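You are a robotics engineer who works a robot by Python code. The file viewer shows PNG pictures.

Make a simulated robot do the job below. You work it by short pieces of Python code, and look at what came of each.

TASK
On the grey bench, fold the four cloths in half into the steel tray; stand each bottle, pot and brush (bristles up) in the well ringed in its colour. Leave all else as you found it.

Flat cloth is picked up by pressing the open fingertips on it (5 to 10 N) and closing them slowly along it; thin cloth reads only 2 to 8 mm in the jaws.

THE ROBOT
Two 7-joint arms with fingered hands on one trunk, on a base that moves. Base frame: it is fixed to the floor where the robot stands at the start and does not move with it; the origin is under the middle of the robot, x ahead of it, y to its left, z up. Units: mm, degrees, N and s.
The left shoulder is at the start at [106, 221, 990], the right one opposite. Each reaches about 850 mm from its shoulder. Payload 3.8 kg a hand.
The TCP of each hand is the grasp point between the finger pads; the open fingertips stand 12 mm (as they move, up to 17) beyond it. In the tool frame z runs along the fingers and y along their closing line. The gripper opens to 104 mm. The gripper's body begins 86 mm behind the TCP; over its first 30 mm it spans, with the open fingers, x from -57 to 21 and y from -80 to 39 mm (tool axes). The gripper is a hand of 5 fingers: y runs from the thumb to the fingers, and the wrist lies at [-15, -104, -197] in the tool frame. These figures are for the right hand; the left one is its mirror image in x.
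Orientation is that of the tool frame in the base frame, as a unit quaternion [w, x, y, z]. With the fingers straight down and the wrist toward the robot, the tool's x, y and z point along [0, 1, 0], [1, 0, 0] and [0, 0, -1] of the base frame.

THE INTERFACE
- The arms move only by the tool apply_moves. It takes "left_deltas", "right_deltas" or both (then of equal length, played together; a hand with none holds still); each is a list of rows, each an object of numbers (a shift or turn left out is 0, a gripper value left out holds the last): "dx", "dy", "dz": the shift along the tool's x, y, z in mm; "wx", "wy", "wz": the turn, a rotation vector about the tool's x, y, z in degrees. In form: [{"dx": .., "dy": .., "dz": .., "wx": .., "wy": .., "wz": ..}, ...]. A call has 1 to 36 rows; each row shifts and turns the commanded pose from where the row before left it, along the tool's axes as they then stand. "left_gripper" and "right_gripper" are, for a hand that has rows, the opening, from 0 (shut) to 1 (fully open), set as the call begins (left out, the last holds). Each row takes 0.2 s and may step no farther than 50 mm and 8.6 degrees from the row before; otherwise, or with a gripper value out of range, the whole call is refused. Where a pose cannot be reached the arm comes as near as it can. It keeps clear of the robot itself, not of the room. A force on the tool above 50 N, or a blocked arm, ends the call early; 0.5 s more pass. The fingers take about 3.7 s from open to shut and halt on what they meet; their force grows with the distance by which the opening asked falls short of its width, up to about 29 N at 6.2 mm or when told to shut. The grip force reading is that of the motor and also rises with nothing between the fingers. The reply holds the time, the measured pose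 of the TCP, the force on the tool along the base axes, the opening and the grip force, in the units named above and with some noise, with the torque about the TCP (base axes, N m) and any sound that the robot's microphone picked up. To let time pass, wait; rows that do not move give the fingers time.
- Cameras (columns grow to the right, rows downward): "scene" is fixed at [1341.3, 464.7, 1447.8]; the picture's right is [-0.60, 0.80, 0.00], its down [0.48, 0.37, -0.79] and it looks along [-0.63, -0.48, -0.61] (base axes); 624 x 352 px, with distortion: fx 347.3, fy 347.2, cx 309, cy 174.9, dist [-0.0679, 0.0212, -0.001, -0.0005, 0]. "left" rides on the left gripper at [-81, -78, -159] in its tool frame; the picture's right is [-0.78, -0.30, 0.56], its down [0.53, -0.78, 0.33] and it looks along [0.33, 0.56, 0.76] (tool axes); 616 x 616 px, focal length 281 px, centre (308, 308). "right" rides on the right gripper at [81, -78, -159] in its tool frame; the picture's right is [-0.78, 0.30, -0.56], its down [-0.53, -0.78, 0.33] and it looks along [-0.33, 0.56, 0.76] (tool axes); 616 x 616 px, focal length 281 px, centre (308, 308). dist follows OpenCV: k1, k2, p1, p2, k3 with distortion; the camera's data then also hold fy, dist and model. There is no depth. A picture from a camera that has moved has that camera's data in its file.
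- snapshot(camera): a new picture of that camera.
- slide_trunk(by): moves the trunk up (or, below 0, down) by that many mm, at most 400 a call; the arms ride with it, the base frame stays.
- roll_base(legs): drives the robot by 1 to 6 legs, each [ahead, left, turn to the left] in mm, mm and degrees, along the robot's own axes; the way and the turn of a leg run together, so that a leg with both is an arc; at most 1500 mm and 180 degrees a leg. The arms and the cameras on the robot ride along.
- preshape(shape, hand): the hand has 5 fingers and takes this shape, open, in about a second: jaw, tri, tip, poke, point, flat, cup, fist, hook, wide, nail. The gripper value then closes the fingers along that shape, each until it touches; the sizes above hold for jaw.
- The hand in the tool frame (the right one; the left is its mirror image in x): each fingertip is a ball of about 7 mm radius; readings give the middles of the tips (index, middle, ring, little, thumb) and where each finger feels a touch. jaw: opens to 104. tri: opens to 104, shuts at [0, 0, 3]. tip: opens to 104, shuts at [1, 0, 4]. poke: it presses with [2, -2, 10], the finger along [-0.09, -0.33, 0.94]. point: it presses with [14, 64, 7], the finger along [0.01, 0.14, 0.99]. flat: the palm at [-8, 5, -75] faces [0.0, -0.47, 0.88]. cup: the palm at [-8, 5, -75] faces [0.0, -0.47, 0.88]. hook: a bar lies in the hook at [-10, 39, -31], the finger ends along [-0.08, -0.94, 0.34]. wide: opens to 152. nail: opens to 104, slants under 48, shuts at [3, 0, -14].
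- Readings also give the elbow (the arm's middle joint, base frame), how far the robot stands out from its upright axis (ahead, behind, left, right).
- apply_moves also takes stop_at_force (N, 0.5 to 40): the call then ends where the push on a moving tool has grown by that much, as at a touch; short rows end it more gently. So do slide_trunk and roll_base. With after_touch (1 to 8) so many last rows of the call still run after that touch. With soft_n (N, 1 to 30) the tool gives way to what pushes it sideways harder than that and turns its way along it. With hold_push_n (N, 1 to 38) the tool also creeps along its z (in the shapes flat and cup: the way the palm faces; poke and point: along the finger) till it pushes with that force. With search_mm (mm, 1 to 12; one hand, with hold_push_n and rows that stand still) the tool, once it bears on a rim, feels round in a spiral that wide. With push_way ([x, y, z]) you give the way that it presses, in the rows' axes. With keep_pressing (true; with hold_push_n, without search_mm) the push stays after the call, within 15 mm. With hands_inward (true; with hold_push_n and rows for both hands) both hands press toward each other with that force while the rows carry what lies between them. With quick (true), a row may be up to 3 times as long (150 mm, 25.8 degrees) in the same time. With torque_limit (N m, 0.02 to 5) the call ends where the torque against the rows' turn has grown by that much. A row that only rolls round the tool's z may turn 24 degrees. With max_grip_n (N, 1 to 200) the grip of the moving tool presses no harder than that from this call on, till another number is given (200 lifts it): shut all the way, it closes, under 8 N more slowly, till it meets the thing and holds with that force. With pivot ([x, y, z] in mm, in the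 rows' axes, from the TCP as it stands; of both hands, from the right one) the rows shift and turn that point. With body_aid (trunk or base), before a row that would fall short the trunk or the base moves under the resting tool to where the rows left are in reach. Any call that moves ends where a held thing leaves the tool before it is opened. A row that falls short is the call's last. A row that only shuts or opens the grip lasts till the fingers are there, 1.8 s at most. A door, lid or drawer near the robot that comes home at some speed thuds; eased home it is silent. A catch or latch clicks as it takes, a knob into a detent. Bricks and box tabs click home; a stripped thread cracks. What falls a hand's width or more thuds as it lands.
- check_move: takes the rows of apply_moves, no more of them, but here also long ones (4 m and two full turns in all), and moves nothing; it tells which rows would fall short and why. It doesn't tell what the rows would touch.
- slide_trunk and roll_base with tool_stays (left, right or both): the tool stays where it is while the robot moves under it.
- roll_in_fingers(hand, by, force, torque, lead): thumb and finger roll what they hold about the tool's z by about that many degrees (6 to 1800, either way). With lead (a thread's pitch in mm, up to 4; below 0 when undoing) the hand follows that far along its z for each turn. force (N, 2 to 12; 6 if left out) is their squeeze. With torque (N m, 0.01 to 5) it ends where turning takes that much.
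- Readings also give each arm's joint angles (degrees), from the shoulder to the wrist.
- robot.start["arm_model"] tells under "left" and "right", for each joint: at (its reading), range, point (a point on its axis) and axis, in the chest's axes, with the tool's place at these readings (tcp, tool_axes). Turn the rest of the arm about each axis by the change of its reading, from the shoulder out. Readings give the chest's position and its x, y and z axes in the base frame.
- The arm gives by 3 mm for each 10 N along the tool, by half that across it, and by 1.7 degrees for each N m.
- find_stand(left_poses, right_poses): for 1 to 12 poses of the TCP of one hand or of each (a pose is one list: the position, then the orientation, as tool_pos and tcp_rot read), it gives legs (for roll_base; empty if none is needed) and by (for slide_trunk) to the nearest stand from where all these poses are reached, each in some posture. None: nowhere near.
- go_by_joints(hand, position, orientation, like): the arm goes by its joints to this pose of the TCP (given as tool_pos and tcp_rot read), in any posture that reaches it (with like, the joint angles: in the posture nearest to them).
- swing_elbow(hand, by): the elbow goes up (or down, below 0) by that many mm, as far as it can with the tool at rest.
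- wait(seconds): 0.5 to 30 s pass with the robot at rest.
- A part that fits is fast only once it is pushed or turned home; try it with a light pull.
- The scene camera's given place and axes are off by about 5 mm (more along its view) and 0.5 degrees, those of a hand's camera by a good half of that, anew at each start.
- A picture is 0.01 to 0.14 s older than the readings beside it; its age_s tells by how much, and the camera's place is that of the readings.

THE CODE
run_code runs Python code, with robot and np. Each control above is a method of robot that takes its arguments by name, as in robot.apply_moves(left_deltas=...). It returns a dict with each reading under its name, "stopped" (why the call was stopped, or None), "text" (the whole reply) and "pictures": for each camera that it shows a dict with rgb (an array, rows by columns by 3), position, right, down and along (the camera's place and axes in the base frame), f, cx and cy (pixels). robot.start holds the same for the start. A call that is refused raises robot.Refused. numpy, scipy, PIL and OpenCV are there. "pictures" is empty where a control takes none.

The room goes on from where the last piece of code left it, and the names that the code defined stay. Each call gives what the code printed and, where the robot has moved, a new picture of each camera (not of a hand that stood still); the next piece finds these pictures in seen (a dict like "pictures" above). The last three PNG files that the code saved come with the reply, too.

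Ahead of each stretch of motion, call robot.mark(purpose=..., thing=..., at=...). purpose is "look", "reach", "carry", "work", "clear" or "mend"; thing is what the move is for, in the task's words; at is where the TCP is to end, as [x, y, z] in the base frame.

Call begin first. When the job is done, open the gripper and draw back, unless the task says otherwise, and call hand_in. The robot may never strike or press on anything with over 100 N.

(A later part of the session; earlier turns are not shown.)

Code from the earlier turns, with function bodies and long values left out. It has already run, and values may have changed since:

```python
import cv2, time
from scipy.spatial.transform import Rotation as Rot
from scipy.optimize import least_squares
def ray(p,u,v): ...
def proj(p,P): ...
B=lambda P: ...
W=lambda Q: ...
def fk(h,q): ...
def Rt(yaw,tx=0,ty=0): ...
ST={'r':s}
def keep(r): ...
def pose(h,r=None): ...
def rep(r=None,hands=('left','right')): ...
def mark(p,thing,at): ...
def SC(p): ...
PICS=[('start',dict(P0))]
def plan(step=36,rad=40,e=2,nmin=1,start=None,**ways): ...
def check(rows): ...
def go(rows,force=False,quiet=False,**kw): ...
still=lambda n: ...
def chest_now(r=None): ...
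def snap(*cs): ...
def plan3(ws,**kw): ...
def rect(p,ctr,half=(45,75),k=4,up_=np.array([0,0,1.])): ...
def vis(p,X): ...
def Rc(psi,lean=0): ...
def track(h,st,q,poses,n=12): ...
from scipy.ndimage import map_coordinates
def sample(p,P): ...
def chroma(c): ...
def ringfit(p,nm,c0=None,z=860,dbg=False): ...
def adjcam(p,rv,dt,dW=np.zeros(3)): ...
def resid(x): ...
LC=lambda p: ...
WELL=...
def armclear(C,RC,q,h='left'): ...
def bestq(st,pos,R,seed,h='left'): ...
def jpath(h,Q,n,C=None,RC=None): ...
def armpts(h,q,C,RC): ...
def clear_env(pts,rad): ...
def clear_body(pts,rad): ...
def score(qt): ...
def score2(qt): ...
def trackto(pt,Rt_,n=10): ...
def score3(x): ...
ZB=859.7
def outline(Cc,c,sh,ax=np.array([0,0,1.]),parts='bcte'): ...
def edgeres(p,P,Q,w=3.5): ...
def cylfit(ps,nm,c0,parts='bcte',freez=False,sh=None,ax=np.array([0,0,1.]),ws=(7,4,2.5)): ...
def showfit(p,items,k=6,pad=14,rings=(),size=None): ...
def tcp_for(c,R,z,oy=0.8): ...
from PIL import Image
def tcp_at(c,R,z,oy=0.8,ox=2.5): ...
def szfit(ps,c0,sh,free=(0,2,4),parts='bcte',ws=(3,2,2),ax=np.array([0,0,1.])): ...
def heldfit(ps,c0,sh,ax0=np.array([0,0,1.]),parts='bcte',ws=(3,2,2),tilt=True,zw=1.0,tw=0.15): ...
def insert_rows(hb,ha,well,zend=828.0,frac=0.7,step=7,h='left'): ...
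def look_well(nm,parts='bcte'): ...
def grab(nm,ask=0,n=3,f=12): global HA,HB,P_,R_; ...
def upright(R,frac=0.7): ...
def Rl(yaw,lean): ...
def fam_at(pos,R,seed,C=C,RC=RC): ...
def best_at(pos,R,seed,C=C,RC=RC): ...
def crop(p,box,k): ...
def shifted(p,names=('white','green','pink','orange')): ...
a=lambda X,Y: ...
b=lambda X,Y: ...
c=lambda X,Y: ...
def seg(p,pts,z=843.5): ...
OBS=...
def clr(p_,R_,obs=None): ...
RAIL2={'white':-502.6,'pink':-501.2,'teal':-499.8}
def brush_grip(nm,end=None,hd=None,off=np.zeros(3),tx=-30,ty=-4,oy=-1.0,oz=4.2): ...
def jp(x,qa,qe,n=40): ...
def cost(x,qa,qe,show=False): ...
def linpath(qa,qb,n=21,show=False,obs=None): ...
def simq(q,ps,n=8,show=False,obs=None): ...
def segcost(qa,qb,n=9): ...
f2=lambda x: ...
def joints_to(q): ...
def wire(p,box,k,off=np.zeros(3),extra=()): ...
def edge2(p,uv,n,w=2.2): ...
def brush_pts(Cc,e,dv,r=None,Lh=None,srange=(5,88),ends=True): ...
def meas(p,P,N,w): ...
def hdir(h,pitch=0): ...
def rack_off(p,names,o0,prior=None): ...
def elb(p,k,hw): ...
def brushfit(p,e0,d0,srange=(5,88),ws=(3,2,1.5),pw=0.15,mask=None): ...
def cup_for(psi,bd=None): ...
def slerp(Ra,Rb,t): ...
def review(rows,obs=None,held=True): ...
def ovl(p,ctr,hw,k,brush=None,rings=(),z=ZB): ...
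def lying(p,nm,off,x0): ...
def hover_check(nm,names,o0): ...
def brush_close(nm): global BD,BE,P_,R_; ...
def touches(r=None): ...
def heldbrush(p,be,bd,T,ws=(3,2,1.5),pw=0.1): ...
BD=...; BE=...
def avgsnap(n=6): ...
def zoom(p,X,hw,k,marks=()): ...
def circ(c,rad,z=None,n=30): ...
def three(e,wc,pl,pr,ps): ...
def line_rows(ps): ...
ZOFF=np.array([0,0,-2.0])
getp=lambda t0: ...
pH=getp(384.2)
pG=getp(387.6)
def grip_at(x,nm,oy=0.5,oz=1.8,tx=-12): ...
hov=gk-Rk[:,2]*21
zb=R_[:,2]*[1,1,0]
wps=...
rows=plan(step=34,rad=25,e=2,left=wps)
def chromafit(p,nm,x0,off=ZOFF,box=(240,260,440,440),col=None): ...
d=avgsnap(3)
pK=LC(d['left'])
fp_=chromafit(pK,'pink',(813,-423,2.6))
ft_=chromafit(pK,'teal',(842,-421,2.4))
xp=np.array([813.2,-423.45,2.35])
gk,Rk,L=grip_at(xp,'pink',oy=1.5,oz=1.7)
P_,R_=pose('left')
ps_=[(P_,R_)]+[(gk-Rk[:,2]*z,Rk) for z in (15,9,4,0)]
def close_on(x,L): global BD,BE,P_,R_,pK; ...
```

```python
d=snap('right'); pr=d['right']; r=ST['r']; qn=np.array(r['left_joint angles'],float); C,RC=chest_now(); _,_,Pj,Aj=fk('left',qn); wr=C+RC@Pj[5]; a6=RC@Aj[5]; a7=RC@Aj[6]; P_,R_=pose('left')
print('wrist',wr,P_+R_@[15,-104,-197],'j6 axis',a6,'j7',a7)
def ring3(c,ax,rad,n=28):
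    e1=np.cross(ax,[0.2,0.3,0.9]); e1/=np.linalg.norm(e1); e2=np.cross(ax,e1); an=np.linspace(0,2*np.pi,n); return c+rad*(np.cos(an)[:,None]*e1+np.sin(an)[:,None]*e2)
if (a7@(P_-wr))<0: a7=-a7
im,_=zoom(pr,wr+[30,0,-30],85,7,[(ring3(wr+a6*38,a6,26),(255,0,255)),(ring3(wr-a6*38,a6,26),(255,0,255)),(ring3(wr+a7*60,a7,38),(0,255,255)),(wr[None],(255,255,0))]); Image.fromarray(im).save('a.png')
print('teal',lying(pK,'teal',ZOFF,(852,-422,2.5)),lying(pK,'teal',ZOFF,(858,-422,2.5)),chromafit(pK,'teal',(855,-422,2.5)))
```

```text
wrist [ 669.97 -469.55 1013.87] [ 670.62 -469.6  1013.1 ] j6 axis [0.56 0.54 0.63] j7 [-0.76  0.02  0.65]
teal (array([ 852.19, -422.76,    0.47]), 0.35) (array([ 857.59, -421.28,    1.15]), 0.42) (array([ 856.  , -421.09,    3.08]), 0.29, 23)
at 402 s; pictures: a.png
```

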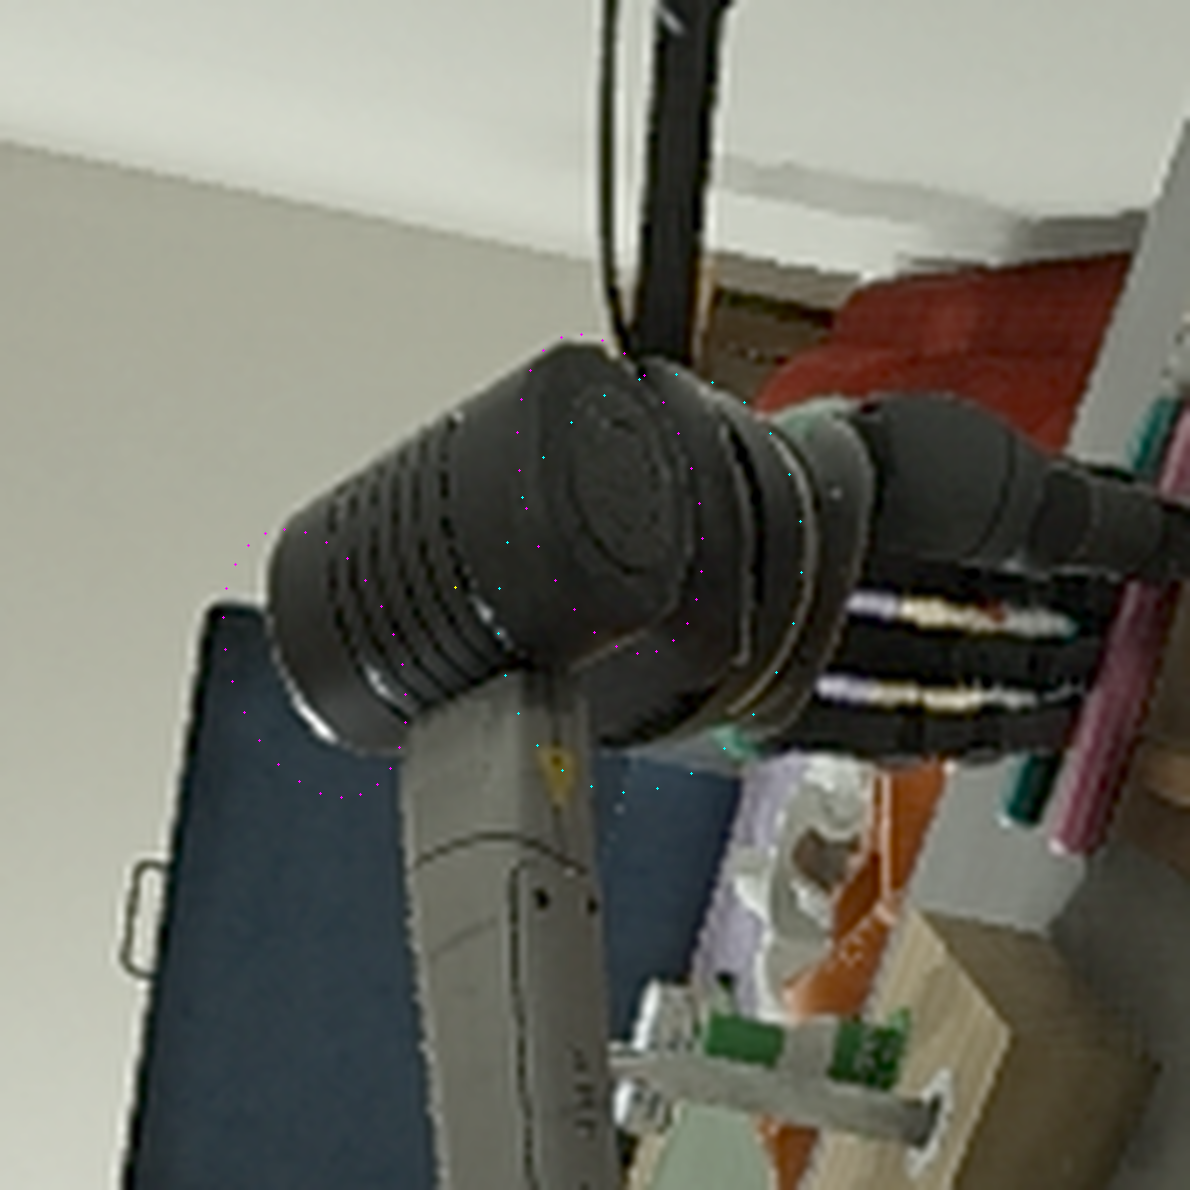

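```python
def cup2(psi,tilt=4):
    R=cup_for(psi); h=np.radians(psi+28); axis=np.array([-np.sin(h),np.cos(h),0]); return Rot.from_rotvec(axis*np.radians(tilt)).as_matrix()@R
P_,R_=pose('left'); Rw=cup2(-18); tgt=np.r_[np.array(WELL['pink'])+[1.3,-1.6],ZB+4.3]-Rw@BE; print(tgt,Rw@BD,'wrist at depth',tgt-[0,0,20]+Rw@[15,-104,-197])
wps=[(P_+[-6,2,32],R_),(np.array([750,-468,912.]),slerp(R_,Rw,0.25)),(np.array([716,-400,938.]),slerp(R_,Rw,0.62)),(np.array([722,-330,948.]),slerp(R_,Rw,0.92)),(tgt+[-5,-1,13],Rw),(tgt,Rw)]
rows=plan(step=34,rad=25,e=2,left=wps); print(check(rows)); review(rows)
```

```text
[ 776.02 -313.92  933.2 ] [0.07 0.01 1.  ] wrist at depth [ 557.99 -347.03  878.34]
every row is in reach
[ 813. -491.  854.] [  27   12  -10   91  154   82 -119] el 939.0 wall 14 bench 17 block 48 obs 65 end [ 799. -423.  852.] brush-obs 56
[ 808. -489.  873.] [  27   12  -10   94  155   85 -121] el 940.0 wall 15 bench 36 block 52 obs 65 end [ 794. -422.  870.] brush-obs 53
[ 793. -484.  885.] [  23   12  -11  100  151   85 -116] el 931.0 wall 28 bench 47 block 52 obs 47 end [ 777. -417.  876.] brush-obs 45
[ 778. -478.  895.] [  19   11  -11  106  147   85 -110] el 922.0 wall 40 bench 56 block 51 obs 36 end [ 759. -414.  879.] brush-obs 43
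[ 762. -473.  904.] [  14   10  -13  111  142   84 -104] el 915.0 wall 53 bench 65 block 52 obs 30 end [ 742. -410.  882.] brush-obs 46
[ 750. -465.  912.] [ 11  10 -14 114 136  83 -97] el 910.0 wall 66 bench 72 block 52 obs 29 end [ 728. -406.  884.] brush-obs 50
[ 743. -454.  918.] [  6  10 -14 117 132  81 -90] el 907.0 wall 83 bench 77 block 50 obs 22 end [ 720. -398.  883.] brush-obs 51
[ 737. -441.  922.] [  3  10 -15 120 127  80 -83] el 905.0 wall 100 bench 81 block 49 obs 22 end [ 713. -390.  882.] brush-obs 52
[ 731. -429.  927.] [ -1  10 -15 121 121  78 -75] el 905.0 wall 116 bench 86 block 50 obs 28 end [ 708. -383.  881.] brush-obs 54
[ 725. -417.  931.] [ -4  10 -16 122 116  78 -67] el 905.0 wall 132 bench 89 block 52 obs 29 end [ 702. -376.  881.] brush-obs 54
[ 719. -405.  936.] [ -7  10 -17 123 110  78 -59] el 906.0 wall 146 bench 90 block 54 obs 29 end [ 698. -369.  881.] brush-obs 54
[ 717. -391.  939.] [ -9  10 -17 123 106  78 -50] el 908.0 wall 162 bench 89 block 54 obs 27 end [ 698. -361.  880.] brush-obs 48
[ 718. -376.  941.] [-11  10 -16 122 102  79 -42] el 910.0 wall 178 bench 83 block 53 obs 23 end [ 701. -351.  879.] brush-obs 38
[ 719. -360.  944.] [-12  11 -16 121  98  80 -34] el 912.0 wall 193 bench 76 block 51 obs 24 end [ 705. -342.  878.] brush-obs 29
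[ 721. -345.  946.] [-13  11 -15 120  95  81 -26] el 913.0 wall 208 bench 70 block 49 obs 31 end [ 710. -333.  879.] brush-obs 29
[ 728. -331.  947.] [-13  11 -14 118  93  82 -18] el 913.0 wall 215 bench 62 block 46 obs 33 end [ 721. -325.  879.] brush-obs 29
[ 754. -320.  947.] [-11  12 -11 114  94  82 -13] el 912.0 wall 216 bench 53 block 40 obs 10 end [ 749. -319.  878.] brush-obs 23
[ 772. -315.  943.] [ -9  12  -9 111  94  81  -9] el 911.0 wall 216 bench 45 block 32 obs 2 end [ 769. -316.  874.] brush-obs 26
[ 776. -314.  933.] [ -9  13  -9 109  94  81  -7] el 911.0 wall 217 bench 35 block 21 obs 3 end [ 773. -315.  864.] brush-obs 26
at 402 s; pictures: scene
```

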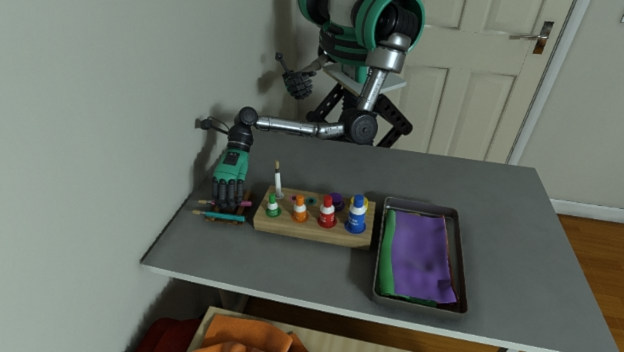

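```python
Rw=cup2(-27); tgt=np.r_[np.array(WELL['pink'])+[1.3,-1.4],ZB+4.3]-Rw@BE
wps=[(P_+[-6,2,32],R_),(np.array([748,-470,912.]),slerp(R_,Rw,0.25)),(np.array([714,-400,938.]),slerp(R_,Rw,0.62)),(np.array([722,-322,948.]),slerp(R_,Rw,0.92)),(tgt+[-5,1,13],Rw),(tgt,Rw)]
rows=plan(step=34,rad=25,e=2,left=wps)
mark('carry','pink brush',tgt-[0,0,18])
r=go(rows)
d=avgsnap(); pl=LC(d['left']); P_,R_=pose('left')
if not r['stopped']:
    for k in WELL:
        f=ringfit(pl,k,z=859)
        if f is not None: print(k,f[0]-WELL[k],f[1:])
    BE,BD=heldbrush(pl,BE,BD,touches()); print('end',P_+R_@BE,np.round(R_@BD,3).tolist())
    wc=np.r_[np.array(WELL['pink'])+[1.3,-1.4],859.3]; bx=three(P_+R_@BE,wc,pl,d['right'],SC(d['scene'])); print(bx)
Image.fromarray(ovl(pl,P_+[0,0,-15],130,4,(P_+R_@BE,R_@BD),[WELL[k] for k in ('white','pink','teal')])).save('b.png')
```

```text
t 405.7 stopped None stand [ 189.  -238.6  -50.9] chest [ 188.08 -233.08 1199.1 ]
  left [ 776.95 -314.75  932.9 ] yaw 62.5 z [0.885, -0.465, 0.033] F [-0.16 -0.36  0.2 ] T [-0.047, 0.034, -0.04] gap 8.1 gf 9.3
    q [-15  16  -6 113  96  72  -4] el [400.61 -23.16 921.  ] tips [[-5.5, 10.4, 3.3], [11.2, 10.3, 4.0], [27.9, 8.3, -0.2], [41.3, 6.6, -11.9], [0.2, -12.0, 3.0]]
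   left_touch [[-5.8, 7.0, 2.8], [9.2, 5.4, 1.1], [26.8, 2.6, -0.2], None, [0.5, -7.0, 2.0]]
   left joints allow a turn about the tool's z of [360.0, -80.0]
   stops so far 2, the hardest at 75 N
white [ 1.72 -1.46] (np.float64(14.302064341765664), 0.8611111111111112, 0.27237732993775854)
pink [ 0.98 -1.23] (np.float64(14.277272378968677), 0.6527777777777778, 0.3553899929213271)
end [69.  -8.3 -3.3] dir [-0.99, 0.117, 0.078] med 0.35 axis [[0.5, 2.5], [-0.2, 2.1], [-1.5, 1.2], [-3.5, -0.1]]
end [ 776.65 -312.99  863.38] [0.029, -0.041, 0.999]
[(213, 391, 12), (386, 229, 20), (277, 180, 20)]
at 406 s; pictures: scene, left, a.png, b.png
```

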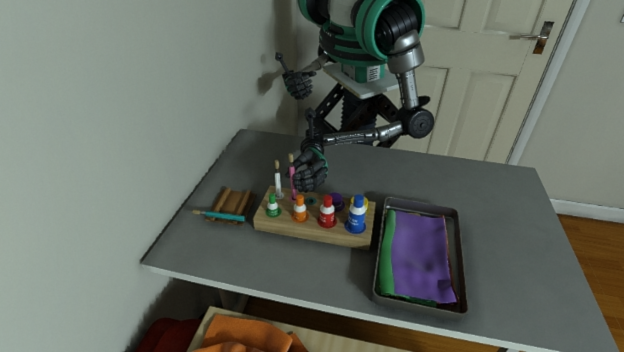

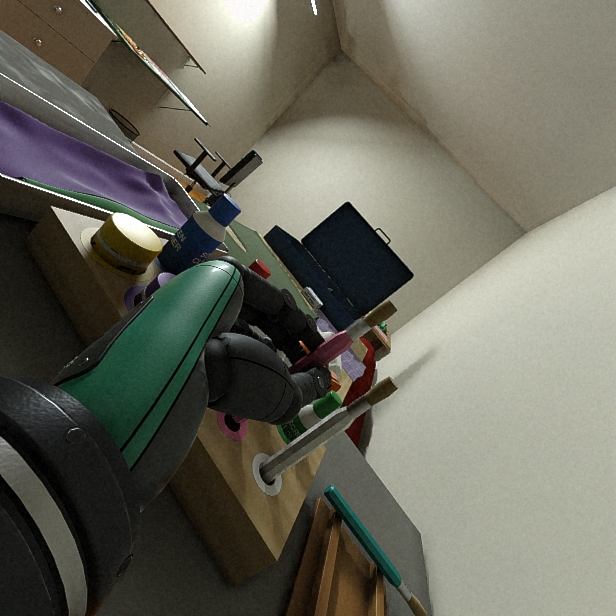

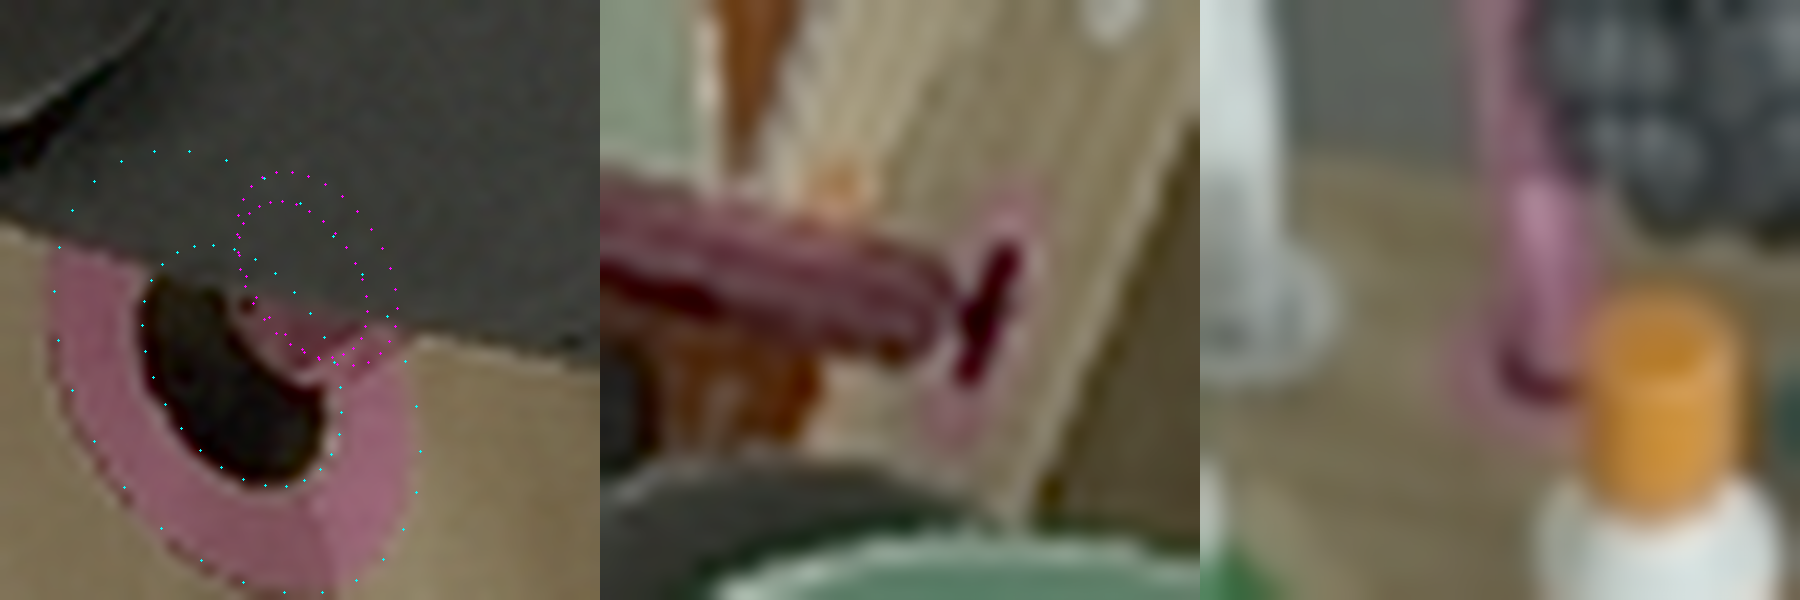

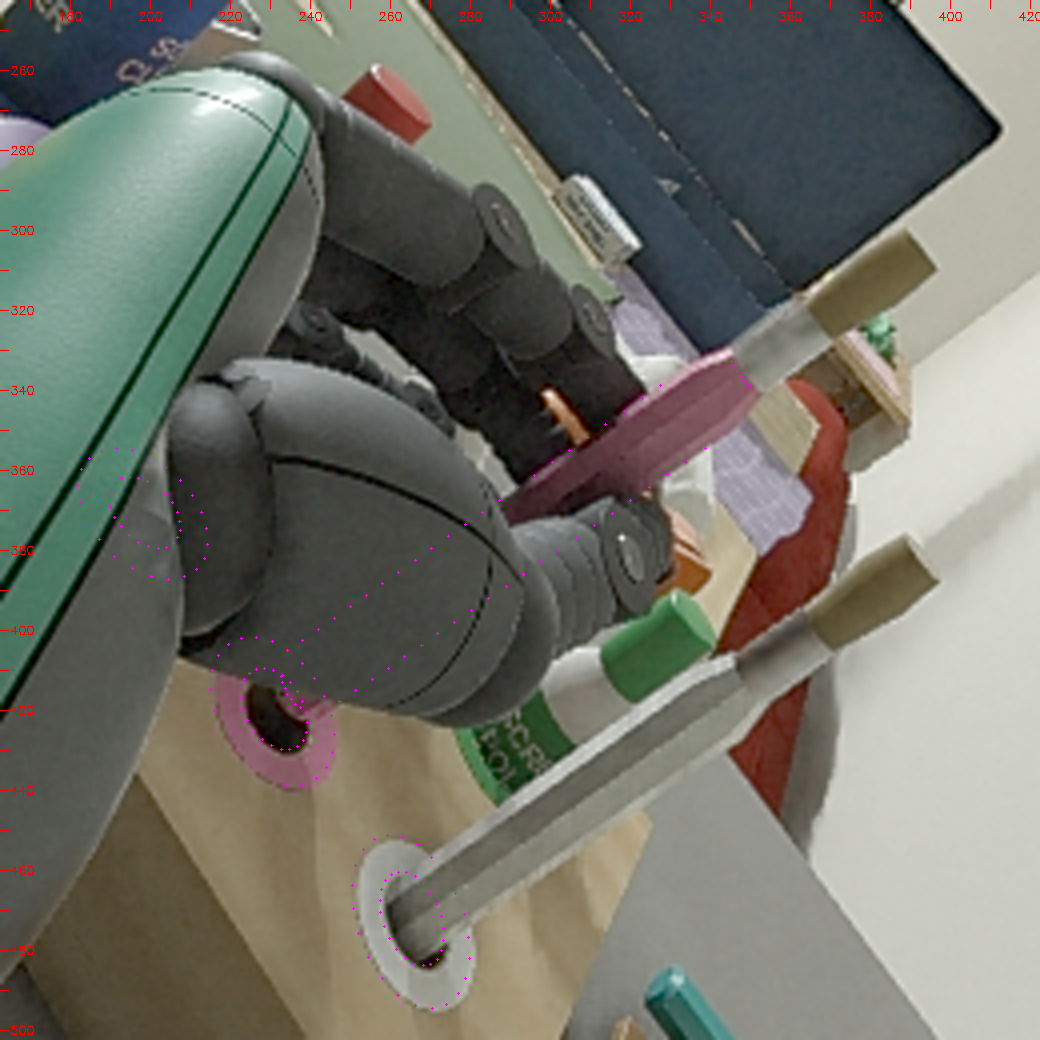

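```python
P_,R_=pose('left'); z_top=P_[2]
dd=np.array([-0.9,-1.3,0])
ps_=[(P_,R_)]+[(P_+dd+np.array([-0.02,0.03,0])*max(0,z-5)-[0,0,z],R_) for z in (2,5,8,12,16,19,22)]
r=go(line_rows(ps_),stop_at_force=2.5); 
if not r['stopped']: rep(hands=['left'])
P_,R_=pose('left'); print('went down',z_top-P_[2],'wrist',P_+R_@[15,-104,-197])
d=avgsnap(3); pl=LC(d['left']); bx=three(P_+R_@BE,wc,pl,d['right'],SC(d['scene']))
```

```text
t 407.4 stopped None stand [ 189.  -238.6  -50.9] chest [ 187.59 -232.97 1199.3 ]
  left [ 775.11 -315.68  912.3 ] yaw 62.5 z [0.885, -0.465, 0.03] F [ 0.01 -0.22  2.7 ] T [-0.009, 0.137, 0.073] gap 8.1 gf 9.1
    q [-14  15  -7 109  94  72  -1] el [400.35 -26.43 920.1 ] tips [[-5.5, 10.4, 3.3], [11.2, 10.3, 4.0], [27.9, 8.3, -0.2], [41.3, 6.6, -11.9], [0.2, -12.0, 3.0]]
   left_touch [[-6.0, 6.7, 2.6], [10.2, 4.9, 1.2], [26.5, 2.9, -2.1], [55.7, 21.8, -55.9], [0.3, -6.8, 2.1]]
   left joints allow a turn about the tool's z of [360.0, -80.0]
   stops so far 2, the hardest at 75 N
t 407.4 stopped None stand [ 189.  -238.6  -50.9] chest [ 187.59 -232.97 1199.3 ]
  left [ 775.11 -315.68  912.3 ] yaw 62.5 z [0.885, -0.465, 0.03] F [ 0.01 -0.22  2.7 ] T [-0.009, 0.137, 0.073] gap 8.1 gf 9.1
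    q [-14  15  -7 109  94  72  -1] el [400.35 -26.43 920.1 ] tips [[-5.5, 10.4, 3.3], [11.2, 10.3, 4.0], [27.9, 8.3, -0.2], [41.3, 6.6, -11.9], [0.2, -12.0, 3.0]]
   left_touch [[-6.0, 6.7, 2.6], [10.2, 4.9, 1.2], [26.5, 2.9, -2.1], [55.7, 21.8, -55.9], [0.3, -6.8, 2.1]]
   left joints allow a turn about the tool's z of [360.0, -80.0]
   stops so far 2, the hardest at 75 N
went down 20.600000000000023 wrist [ 554.64 -313.76  877.12]
at 407 s; pictures: scene, left, a.png
```

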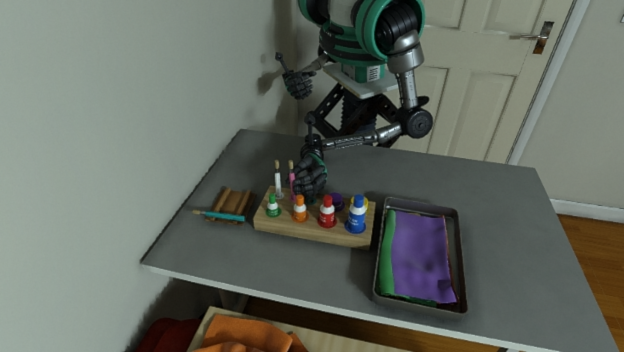

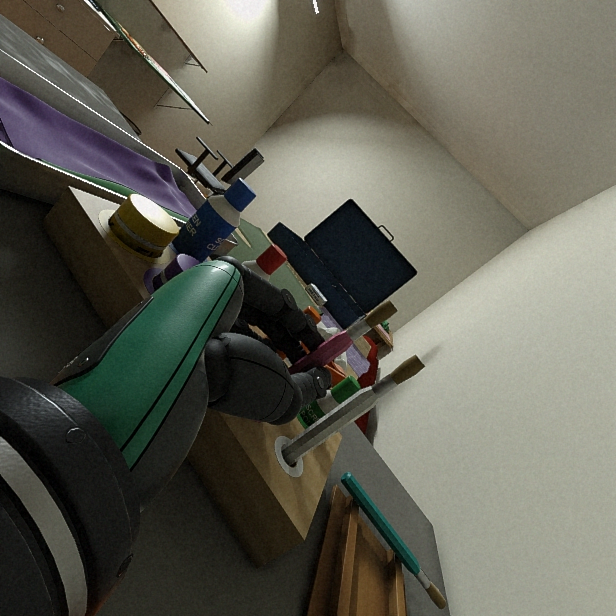

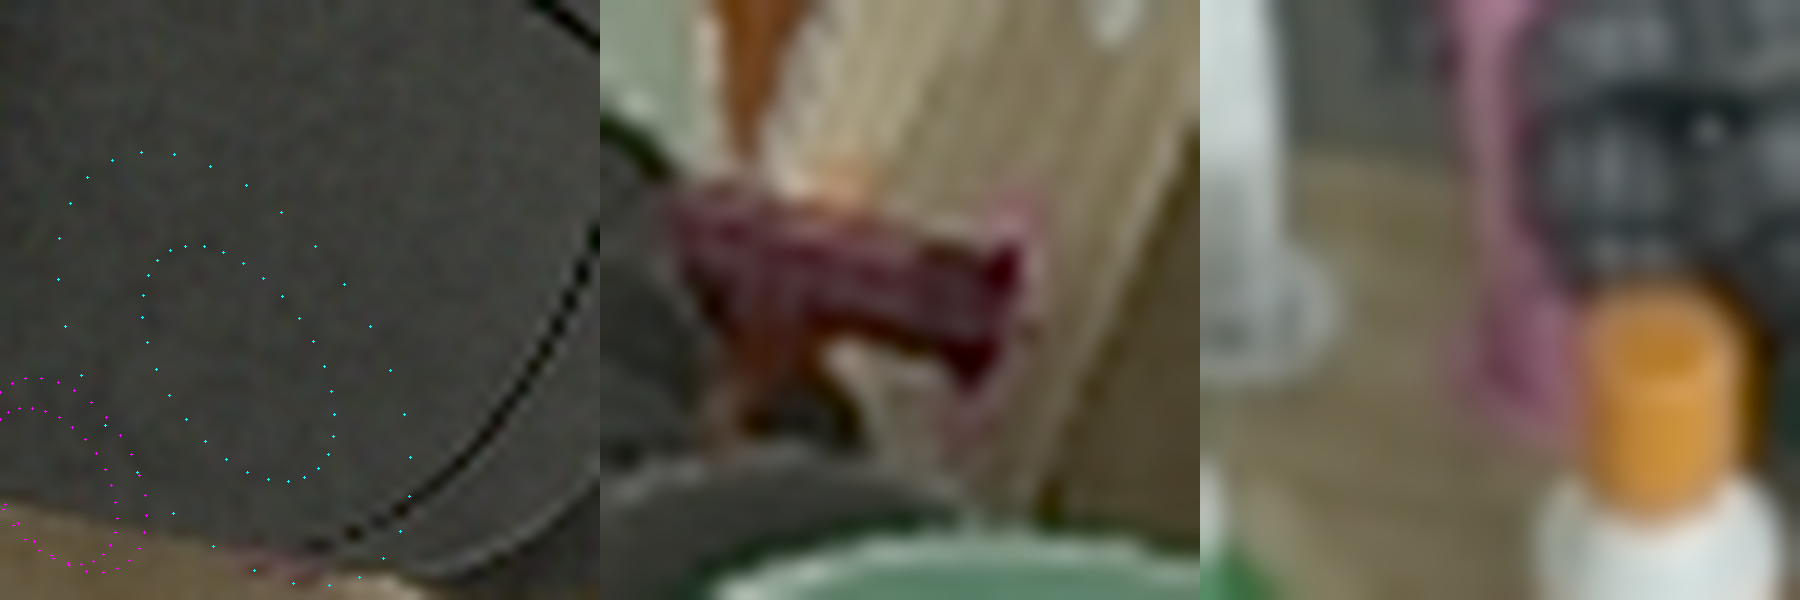

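```python
mark('clear','pink brush',P_-R_[:,2]*35+[0,0,8])
r=keep(robot.apply_moves(left_deltas=still(2),left_gripper=19/104)); rep(hands=['left'])
d=avgsnap(3); pl=LC(d['left']); P_,R_=pose('left')
xt=chromafit(pl,'teal',(856,-421.5,3)); print(xt,lying(pl,'teal',ZOFF,xt[0]))
Image.fromarray(np.hstack([ovl(pl,P_+[0,0,10],70,5,(np.r_[wc[:2],833.],np.array([0,0,1.]))),ovl(pl,np.array([860,-490,842.]),70,5,(np.r_[xt[0][:2],841.6],hdir(xt[0][2])))])).save('a.png')
OBS.append(((772,-314),9,972))
gk,Rk,L=grip_at(np.array([856,-421.3,3.0]),'teal',oy=-0.3,oz=1.7); hov=gk-Rk[:,2]*21; print(gk,L)
zb=R_[:,2]*[1,1,0]
wps=[(P_-zb*36+[0,0,10],R_),(np.array([706,-335,930.]),slerp(R_,Rk,0.2)),(np.array([722,-452,920.]),slerp(R_,Rk,0.66)),(gk-Rk[:,2]*46+[-22,4,2],slerp(R_,Rk,0.95)),(hov,Rk)]
rows=plan(step=36,rad=25,e=2,left=wps); print(check(rows)); review(rows,held=False)
```

```text
t 409.1 stopped None stand [ 189.  -238.5  -50.9] chest [ 187.9 -233.  1199.3]
  left [ 775.02 -315.64  911.1 ] yaw 62.5 z [0.885, -0.465, 0.03] F [-0.3  -0.42  1.9 ] T [-0.024, 0.115, 0.004] gap 15.7 gf 0.1
    q [-14  15  -7 109  94  72  -1] el [399.57 -25.97 920.  ] tips [[-5.0, 16.7, 4.1], [10.6, 14.6, 4.1], [28.2, 13.1, -0.1], [42.1, 14.4, -12.2], [-0.6, -16.7, 2.9]]
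   left_mean force [-0.16, -0.83, 1.9]
   left_touch [None, None, None, [54.7, 22.6, -57.5], None]
   right_mean force [1.22, 2.11, 0.27]
   left joints allow a turn about the tool's z of [360.0, -80.0]
   stops so far 2, the hardest at 75 N
(array([ 860.41, -421.24,    1.6 ]), 0.81, 58) (array([ 859.99, -421.22,    1.68]), 0.5)
[ 859.54 -489.98  843.32] 68.89441740465698
every row is in reach
[ 765. -310.  914.] [-16  15  -8 111  94  73  -1] el 922.0 wall 255 bench 16 block 5 obs 5 
[ 747. -303.  920.] [-19  15  -8 115  93  74  -1] el 926.0 wall 263 bench 22 block 11 obs 14 
[ 730. -311.  924.] [-22  15 -10 120  95  73 -10] el 931.0 wall 265 bench 38 block 21 obs 17 
[ 717. -325.  927.] [-23  15 -11 124  97  72 -19] el 932.0 wall 253 bench 53 block 32 obs 24 
[ 708. -340.  929.] [-23  14 -12 127 101  71 -30] el 931.0 wall 238 bench 65 block 41 obs 33 
[ 709. -358.  928.] [-20  13 -13 128 106  70 -41] el 925.0 wall 217 bench 74 block 43 obs 30 
[ 712. -377.  926.] [-17  13 -13 128 111  70 -52] el 919.0 wall 195 bench 77 block 43 obs 27 
[ 714. -396.  925.] [-12  12 -13 127 117  71 -62] el 913.0 wall 171 bench 80 block 45 obs 29 
[ 717. -415.  923.] [ -8  11 -14 126 123  74 -73] el 909.0 wall 146 bench 83 block 46 obs 33 
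[ 719. -433.  922.] [ -2  10 -14 124 128  77 -82] el 906.0 wall 121 bench 82 block 48 obs 33 
[ 727. -450.  919.] [  3   9 -14 121 133  80 -91] el 906.0 wall 96 bench 79 block 49 obs 30 
[ 750. -460.  912.] [  9  10 -12 117 139  81 -99] el 909.0 wall 78 bench 72 block 49 obs 23 
[ 777. -468.  905.] [  15   11   -9  110  146   82 -107] el 917.0 wall 61 bench 65 block 49 obs 22 
[ 804. -476.  897.] [  21   12   -8  103  151   83 -114] el 928.0 wall 43 bench 58 block 51 obs 36 
[ 830. -484.  886.] [  27   13   -8   94  155   83 -119] el 943.0 wall 26 bench 49 block 53 obs 58 
[ 847. -487.  872.] [  30   14   -8   87  156   80 -121] el 950.0 wall 19 bench 35 block 49 obs 59 
[ 855. -489.  864.] [  32   14   -8   84  157   79 -122] el 955.0 wall 15 bench 27 block 49 obs 61
at 410 s; pictures: scene, left, a.png
```

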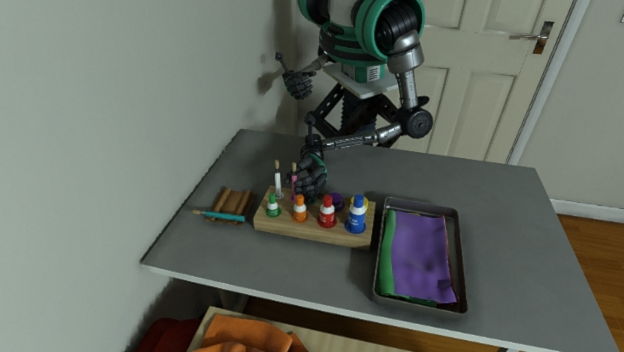

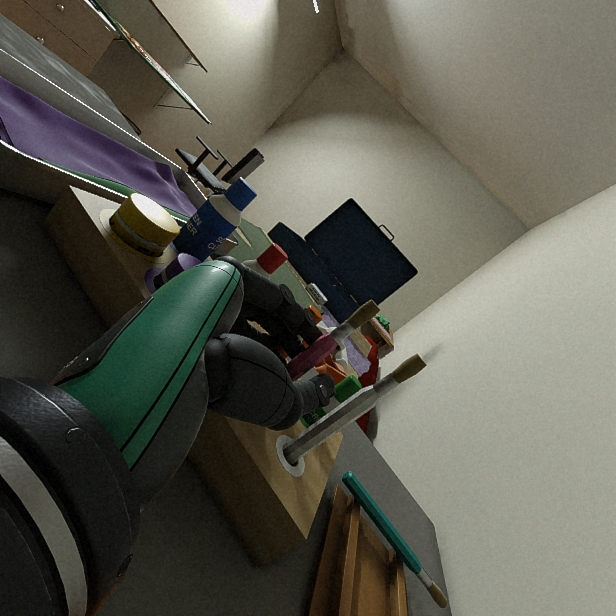

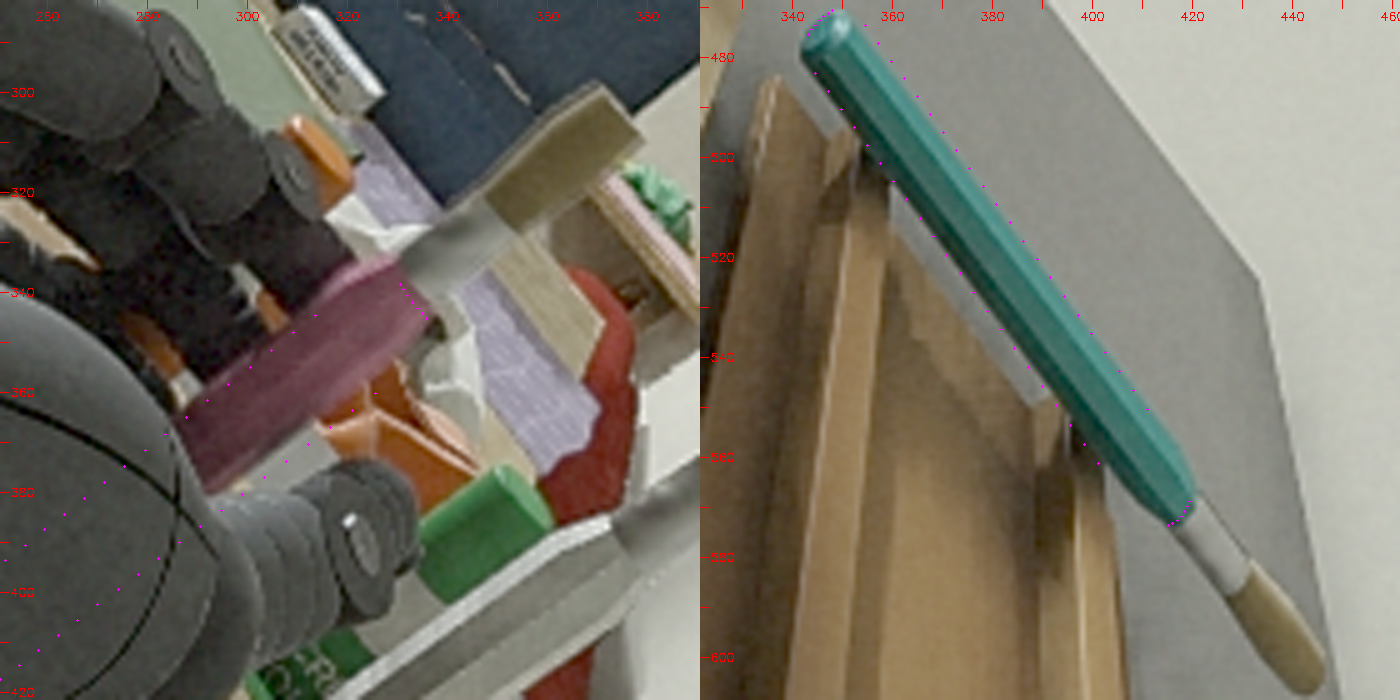

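```python
mark('reach','teal brush',gk)
r=go(rows,left_gripper=23/104)
d=avgsnap(3); pK=LC(d['left'])
ft_=chromafit(pK,'teal',(856,-421.3,3.0)); fl_=lying(pK,'teal',ZOFF,ft_[0]); print(ft_,fl_,lying(pK,'teal',ZOFF,(856,-421.3,2.7)))
Image.fromarray(wire(pK,(250,280,430,450),7,np.array([0.5,-2,-2]),[brush_pts(B(pK['position']),np.r_[x[:2],841.6],hdir(x[2]))[0]-[0.5,-2,-2] for x in (fl_[0],)])).save('a.png')
```

```text
t 413.6 stopped None stand [ 189.  -238.6  -50.9] chest [ 188.03 -232.95 1199.3 ]
  left [ 854.84 -488.33  864.2 ] yaw 2.7 z [0.211, -0.064, -0.975] F [-0.4  -0.15  0.5 ] T [-0.029, 0.037, -0.021] gap 20.9 gf 0.0
    q [  31   12   -6   85  155   78 -123] el [ 525.41 -206.53  951.1 ] tips [[-5.7, 18.3, 4.0], [10.6, 18.2, 4.8], [28.0, 19.1, -0.6], [42.5, 21.8, -12.1], [-0.7, -18.9, 2.9]]
   left joints allow a turn about the tool's z of [20.0, -80.0]
   stops so far 2, the hardest at 75 N
(array([ 857.25, -420.93,    2.62]), 0.21, 28) (array([ 856.67, -421.01,    2.87]), 0.15) (array([ 856.64, -421.05,    2.89]), 0.17)
at 414 s; pictures: scene, left, a.png
```

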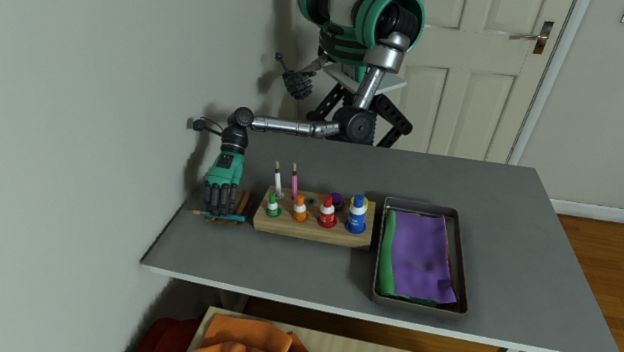

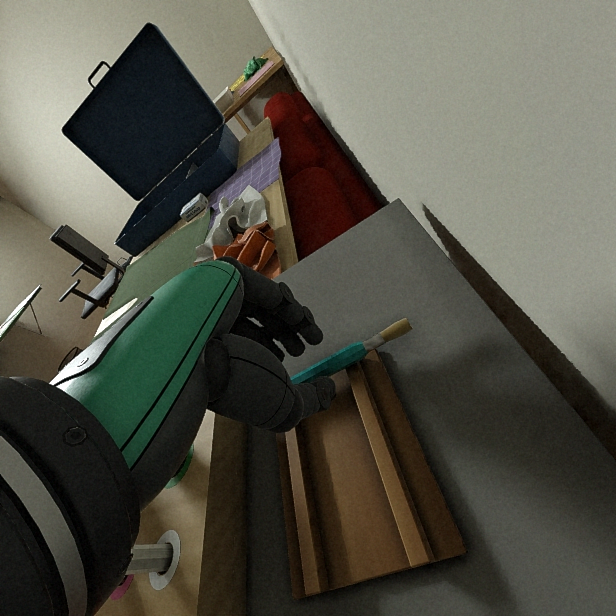

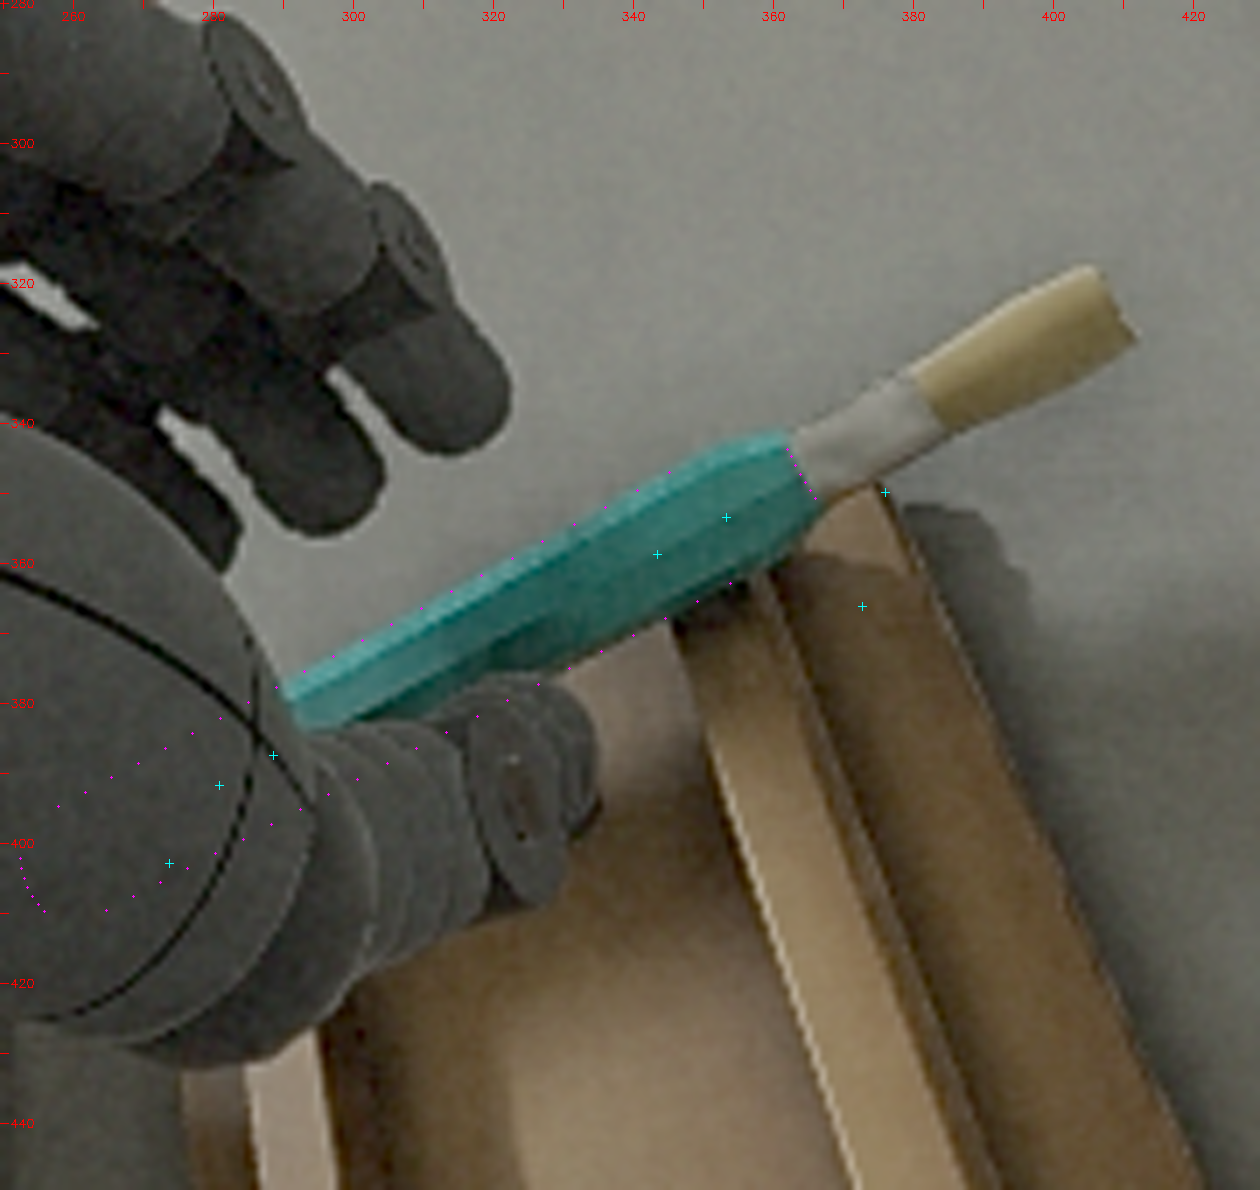

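```python
xt=np.array([856.8,-421.0,2.8]); gk,Rk,L=grip_at(xt,'teal',oy=0.2,oz=1.5); print(gk,L)
P_,R_=pose('left')
r=go(line_rows([(P_,R_)]+[(gk-Rk[:,2]*z,Rk) for z in (15,9,4,0)]),stop_at_force=3,quiet=True); print(pose('left')[0],r.get('left_touch'))
if np.linalg.norm(pose('left')[0]-gk)<2.2: close_on(xt,L)
def toolpt(p,u_,v_,x):
    P0,R0=pose('left'); Cc,rr=ray(p,u_,v_); c=R0.T@(B(Cc)-P0); dd=R0.T@B(rr); return c+dd*(x-c[0])/dd[0]
for lab,(u_,v_),x in (('DIP',(312,322),-14),('PIP',(289,297),-15),('DIP back',(315,313),-10),('PIP back',(291,288),-10),('knuckle',(232,258),-14),('thumb back',(322,396),-6)): print(lab,toolpt(pK,u_,v_,x))
```

```text
[ 859.67 -490.02  843.02] 69.18259451621564
[ 859.37 -490.7   843.2 ] [None, None, None, None, [-3.3, -23.2, 12.2]]
t 416.2 stopped None stand [ 189.  -238.6  -50.9] chest [ 188.08 -233.08 1199.3 ]
  left [ 859.15 -490.71  842.7 ] yaw 2.8 z [0.208, -0.063, -0.976] F [-0.31  0.03  0.5 ] T [0.004, 0.015, -0.007] gap 9.9 gf 8.5
    q [  31   12   -6   81  155   75 -122] el [ 524.22 -206.98  950.9 ] tips [[-5.9, 10.8, 4.1], [10.9, 10.7, 3.1], [28.2, 9.4, -0.2], [42.0, 7.8, -11.6], [-1.1, -11.0, 1.9]]
   left_mean force [-0.3, -0.11, 0.77]
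   left_touch [[-5.9, 7.3, 1.6], [10.6, 6.6, 0.2], [27.4, 3.5, -0.8], None, [-1.0, -6.1, 0.9]]
   right_mean force [1.21, 2.06, 0.33]
   left joints allow a turn about the tool's z of [20.0, -70.0]
   stops so far 2, the hardest at 75 N
end [69.9 -6.9 -4.3] dir [-0.992, 0.115, 0.053] med 0.26 axis [[1.9, -0.2], [1.2, -0.6], [-0.0, -1.1], [-2.0, -2.0]]
end now [ 849.18 -421.1   840.44] [0.157, -0.987, 0.043]
DIP [-14.    22.52  -5.74]
PIP [-15.    33.78 -28.63]
DIP back [-10.    41.46  15.11]
PIP back [-10.    54.65 -10.92]
knuckle [-14.    39.77 -75.62]
thumb back [ -6.   -28.41 -11.88]
at 416 s; pictures: scene, left, a.png
```

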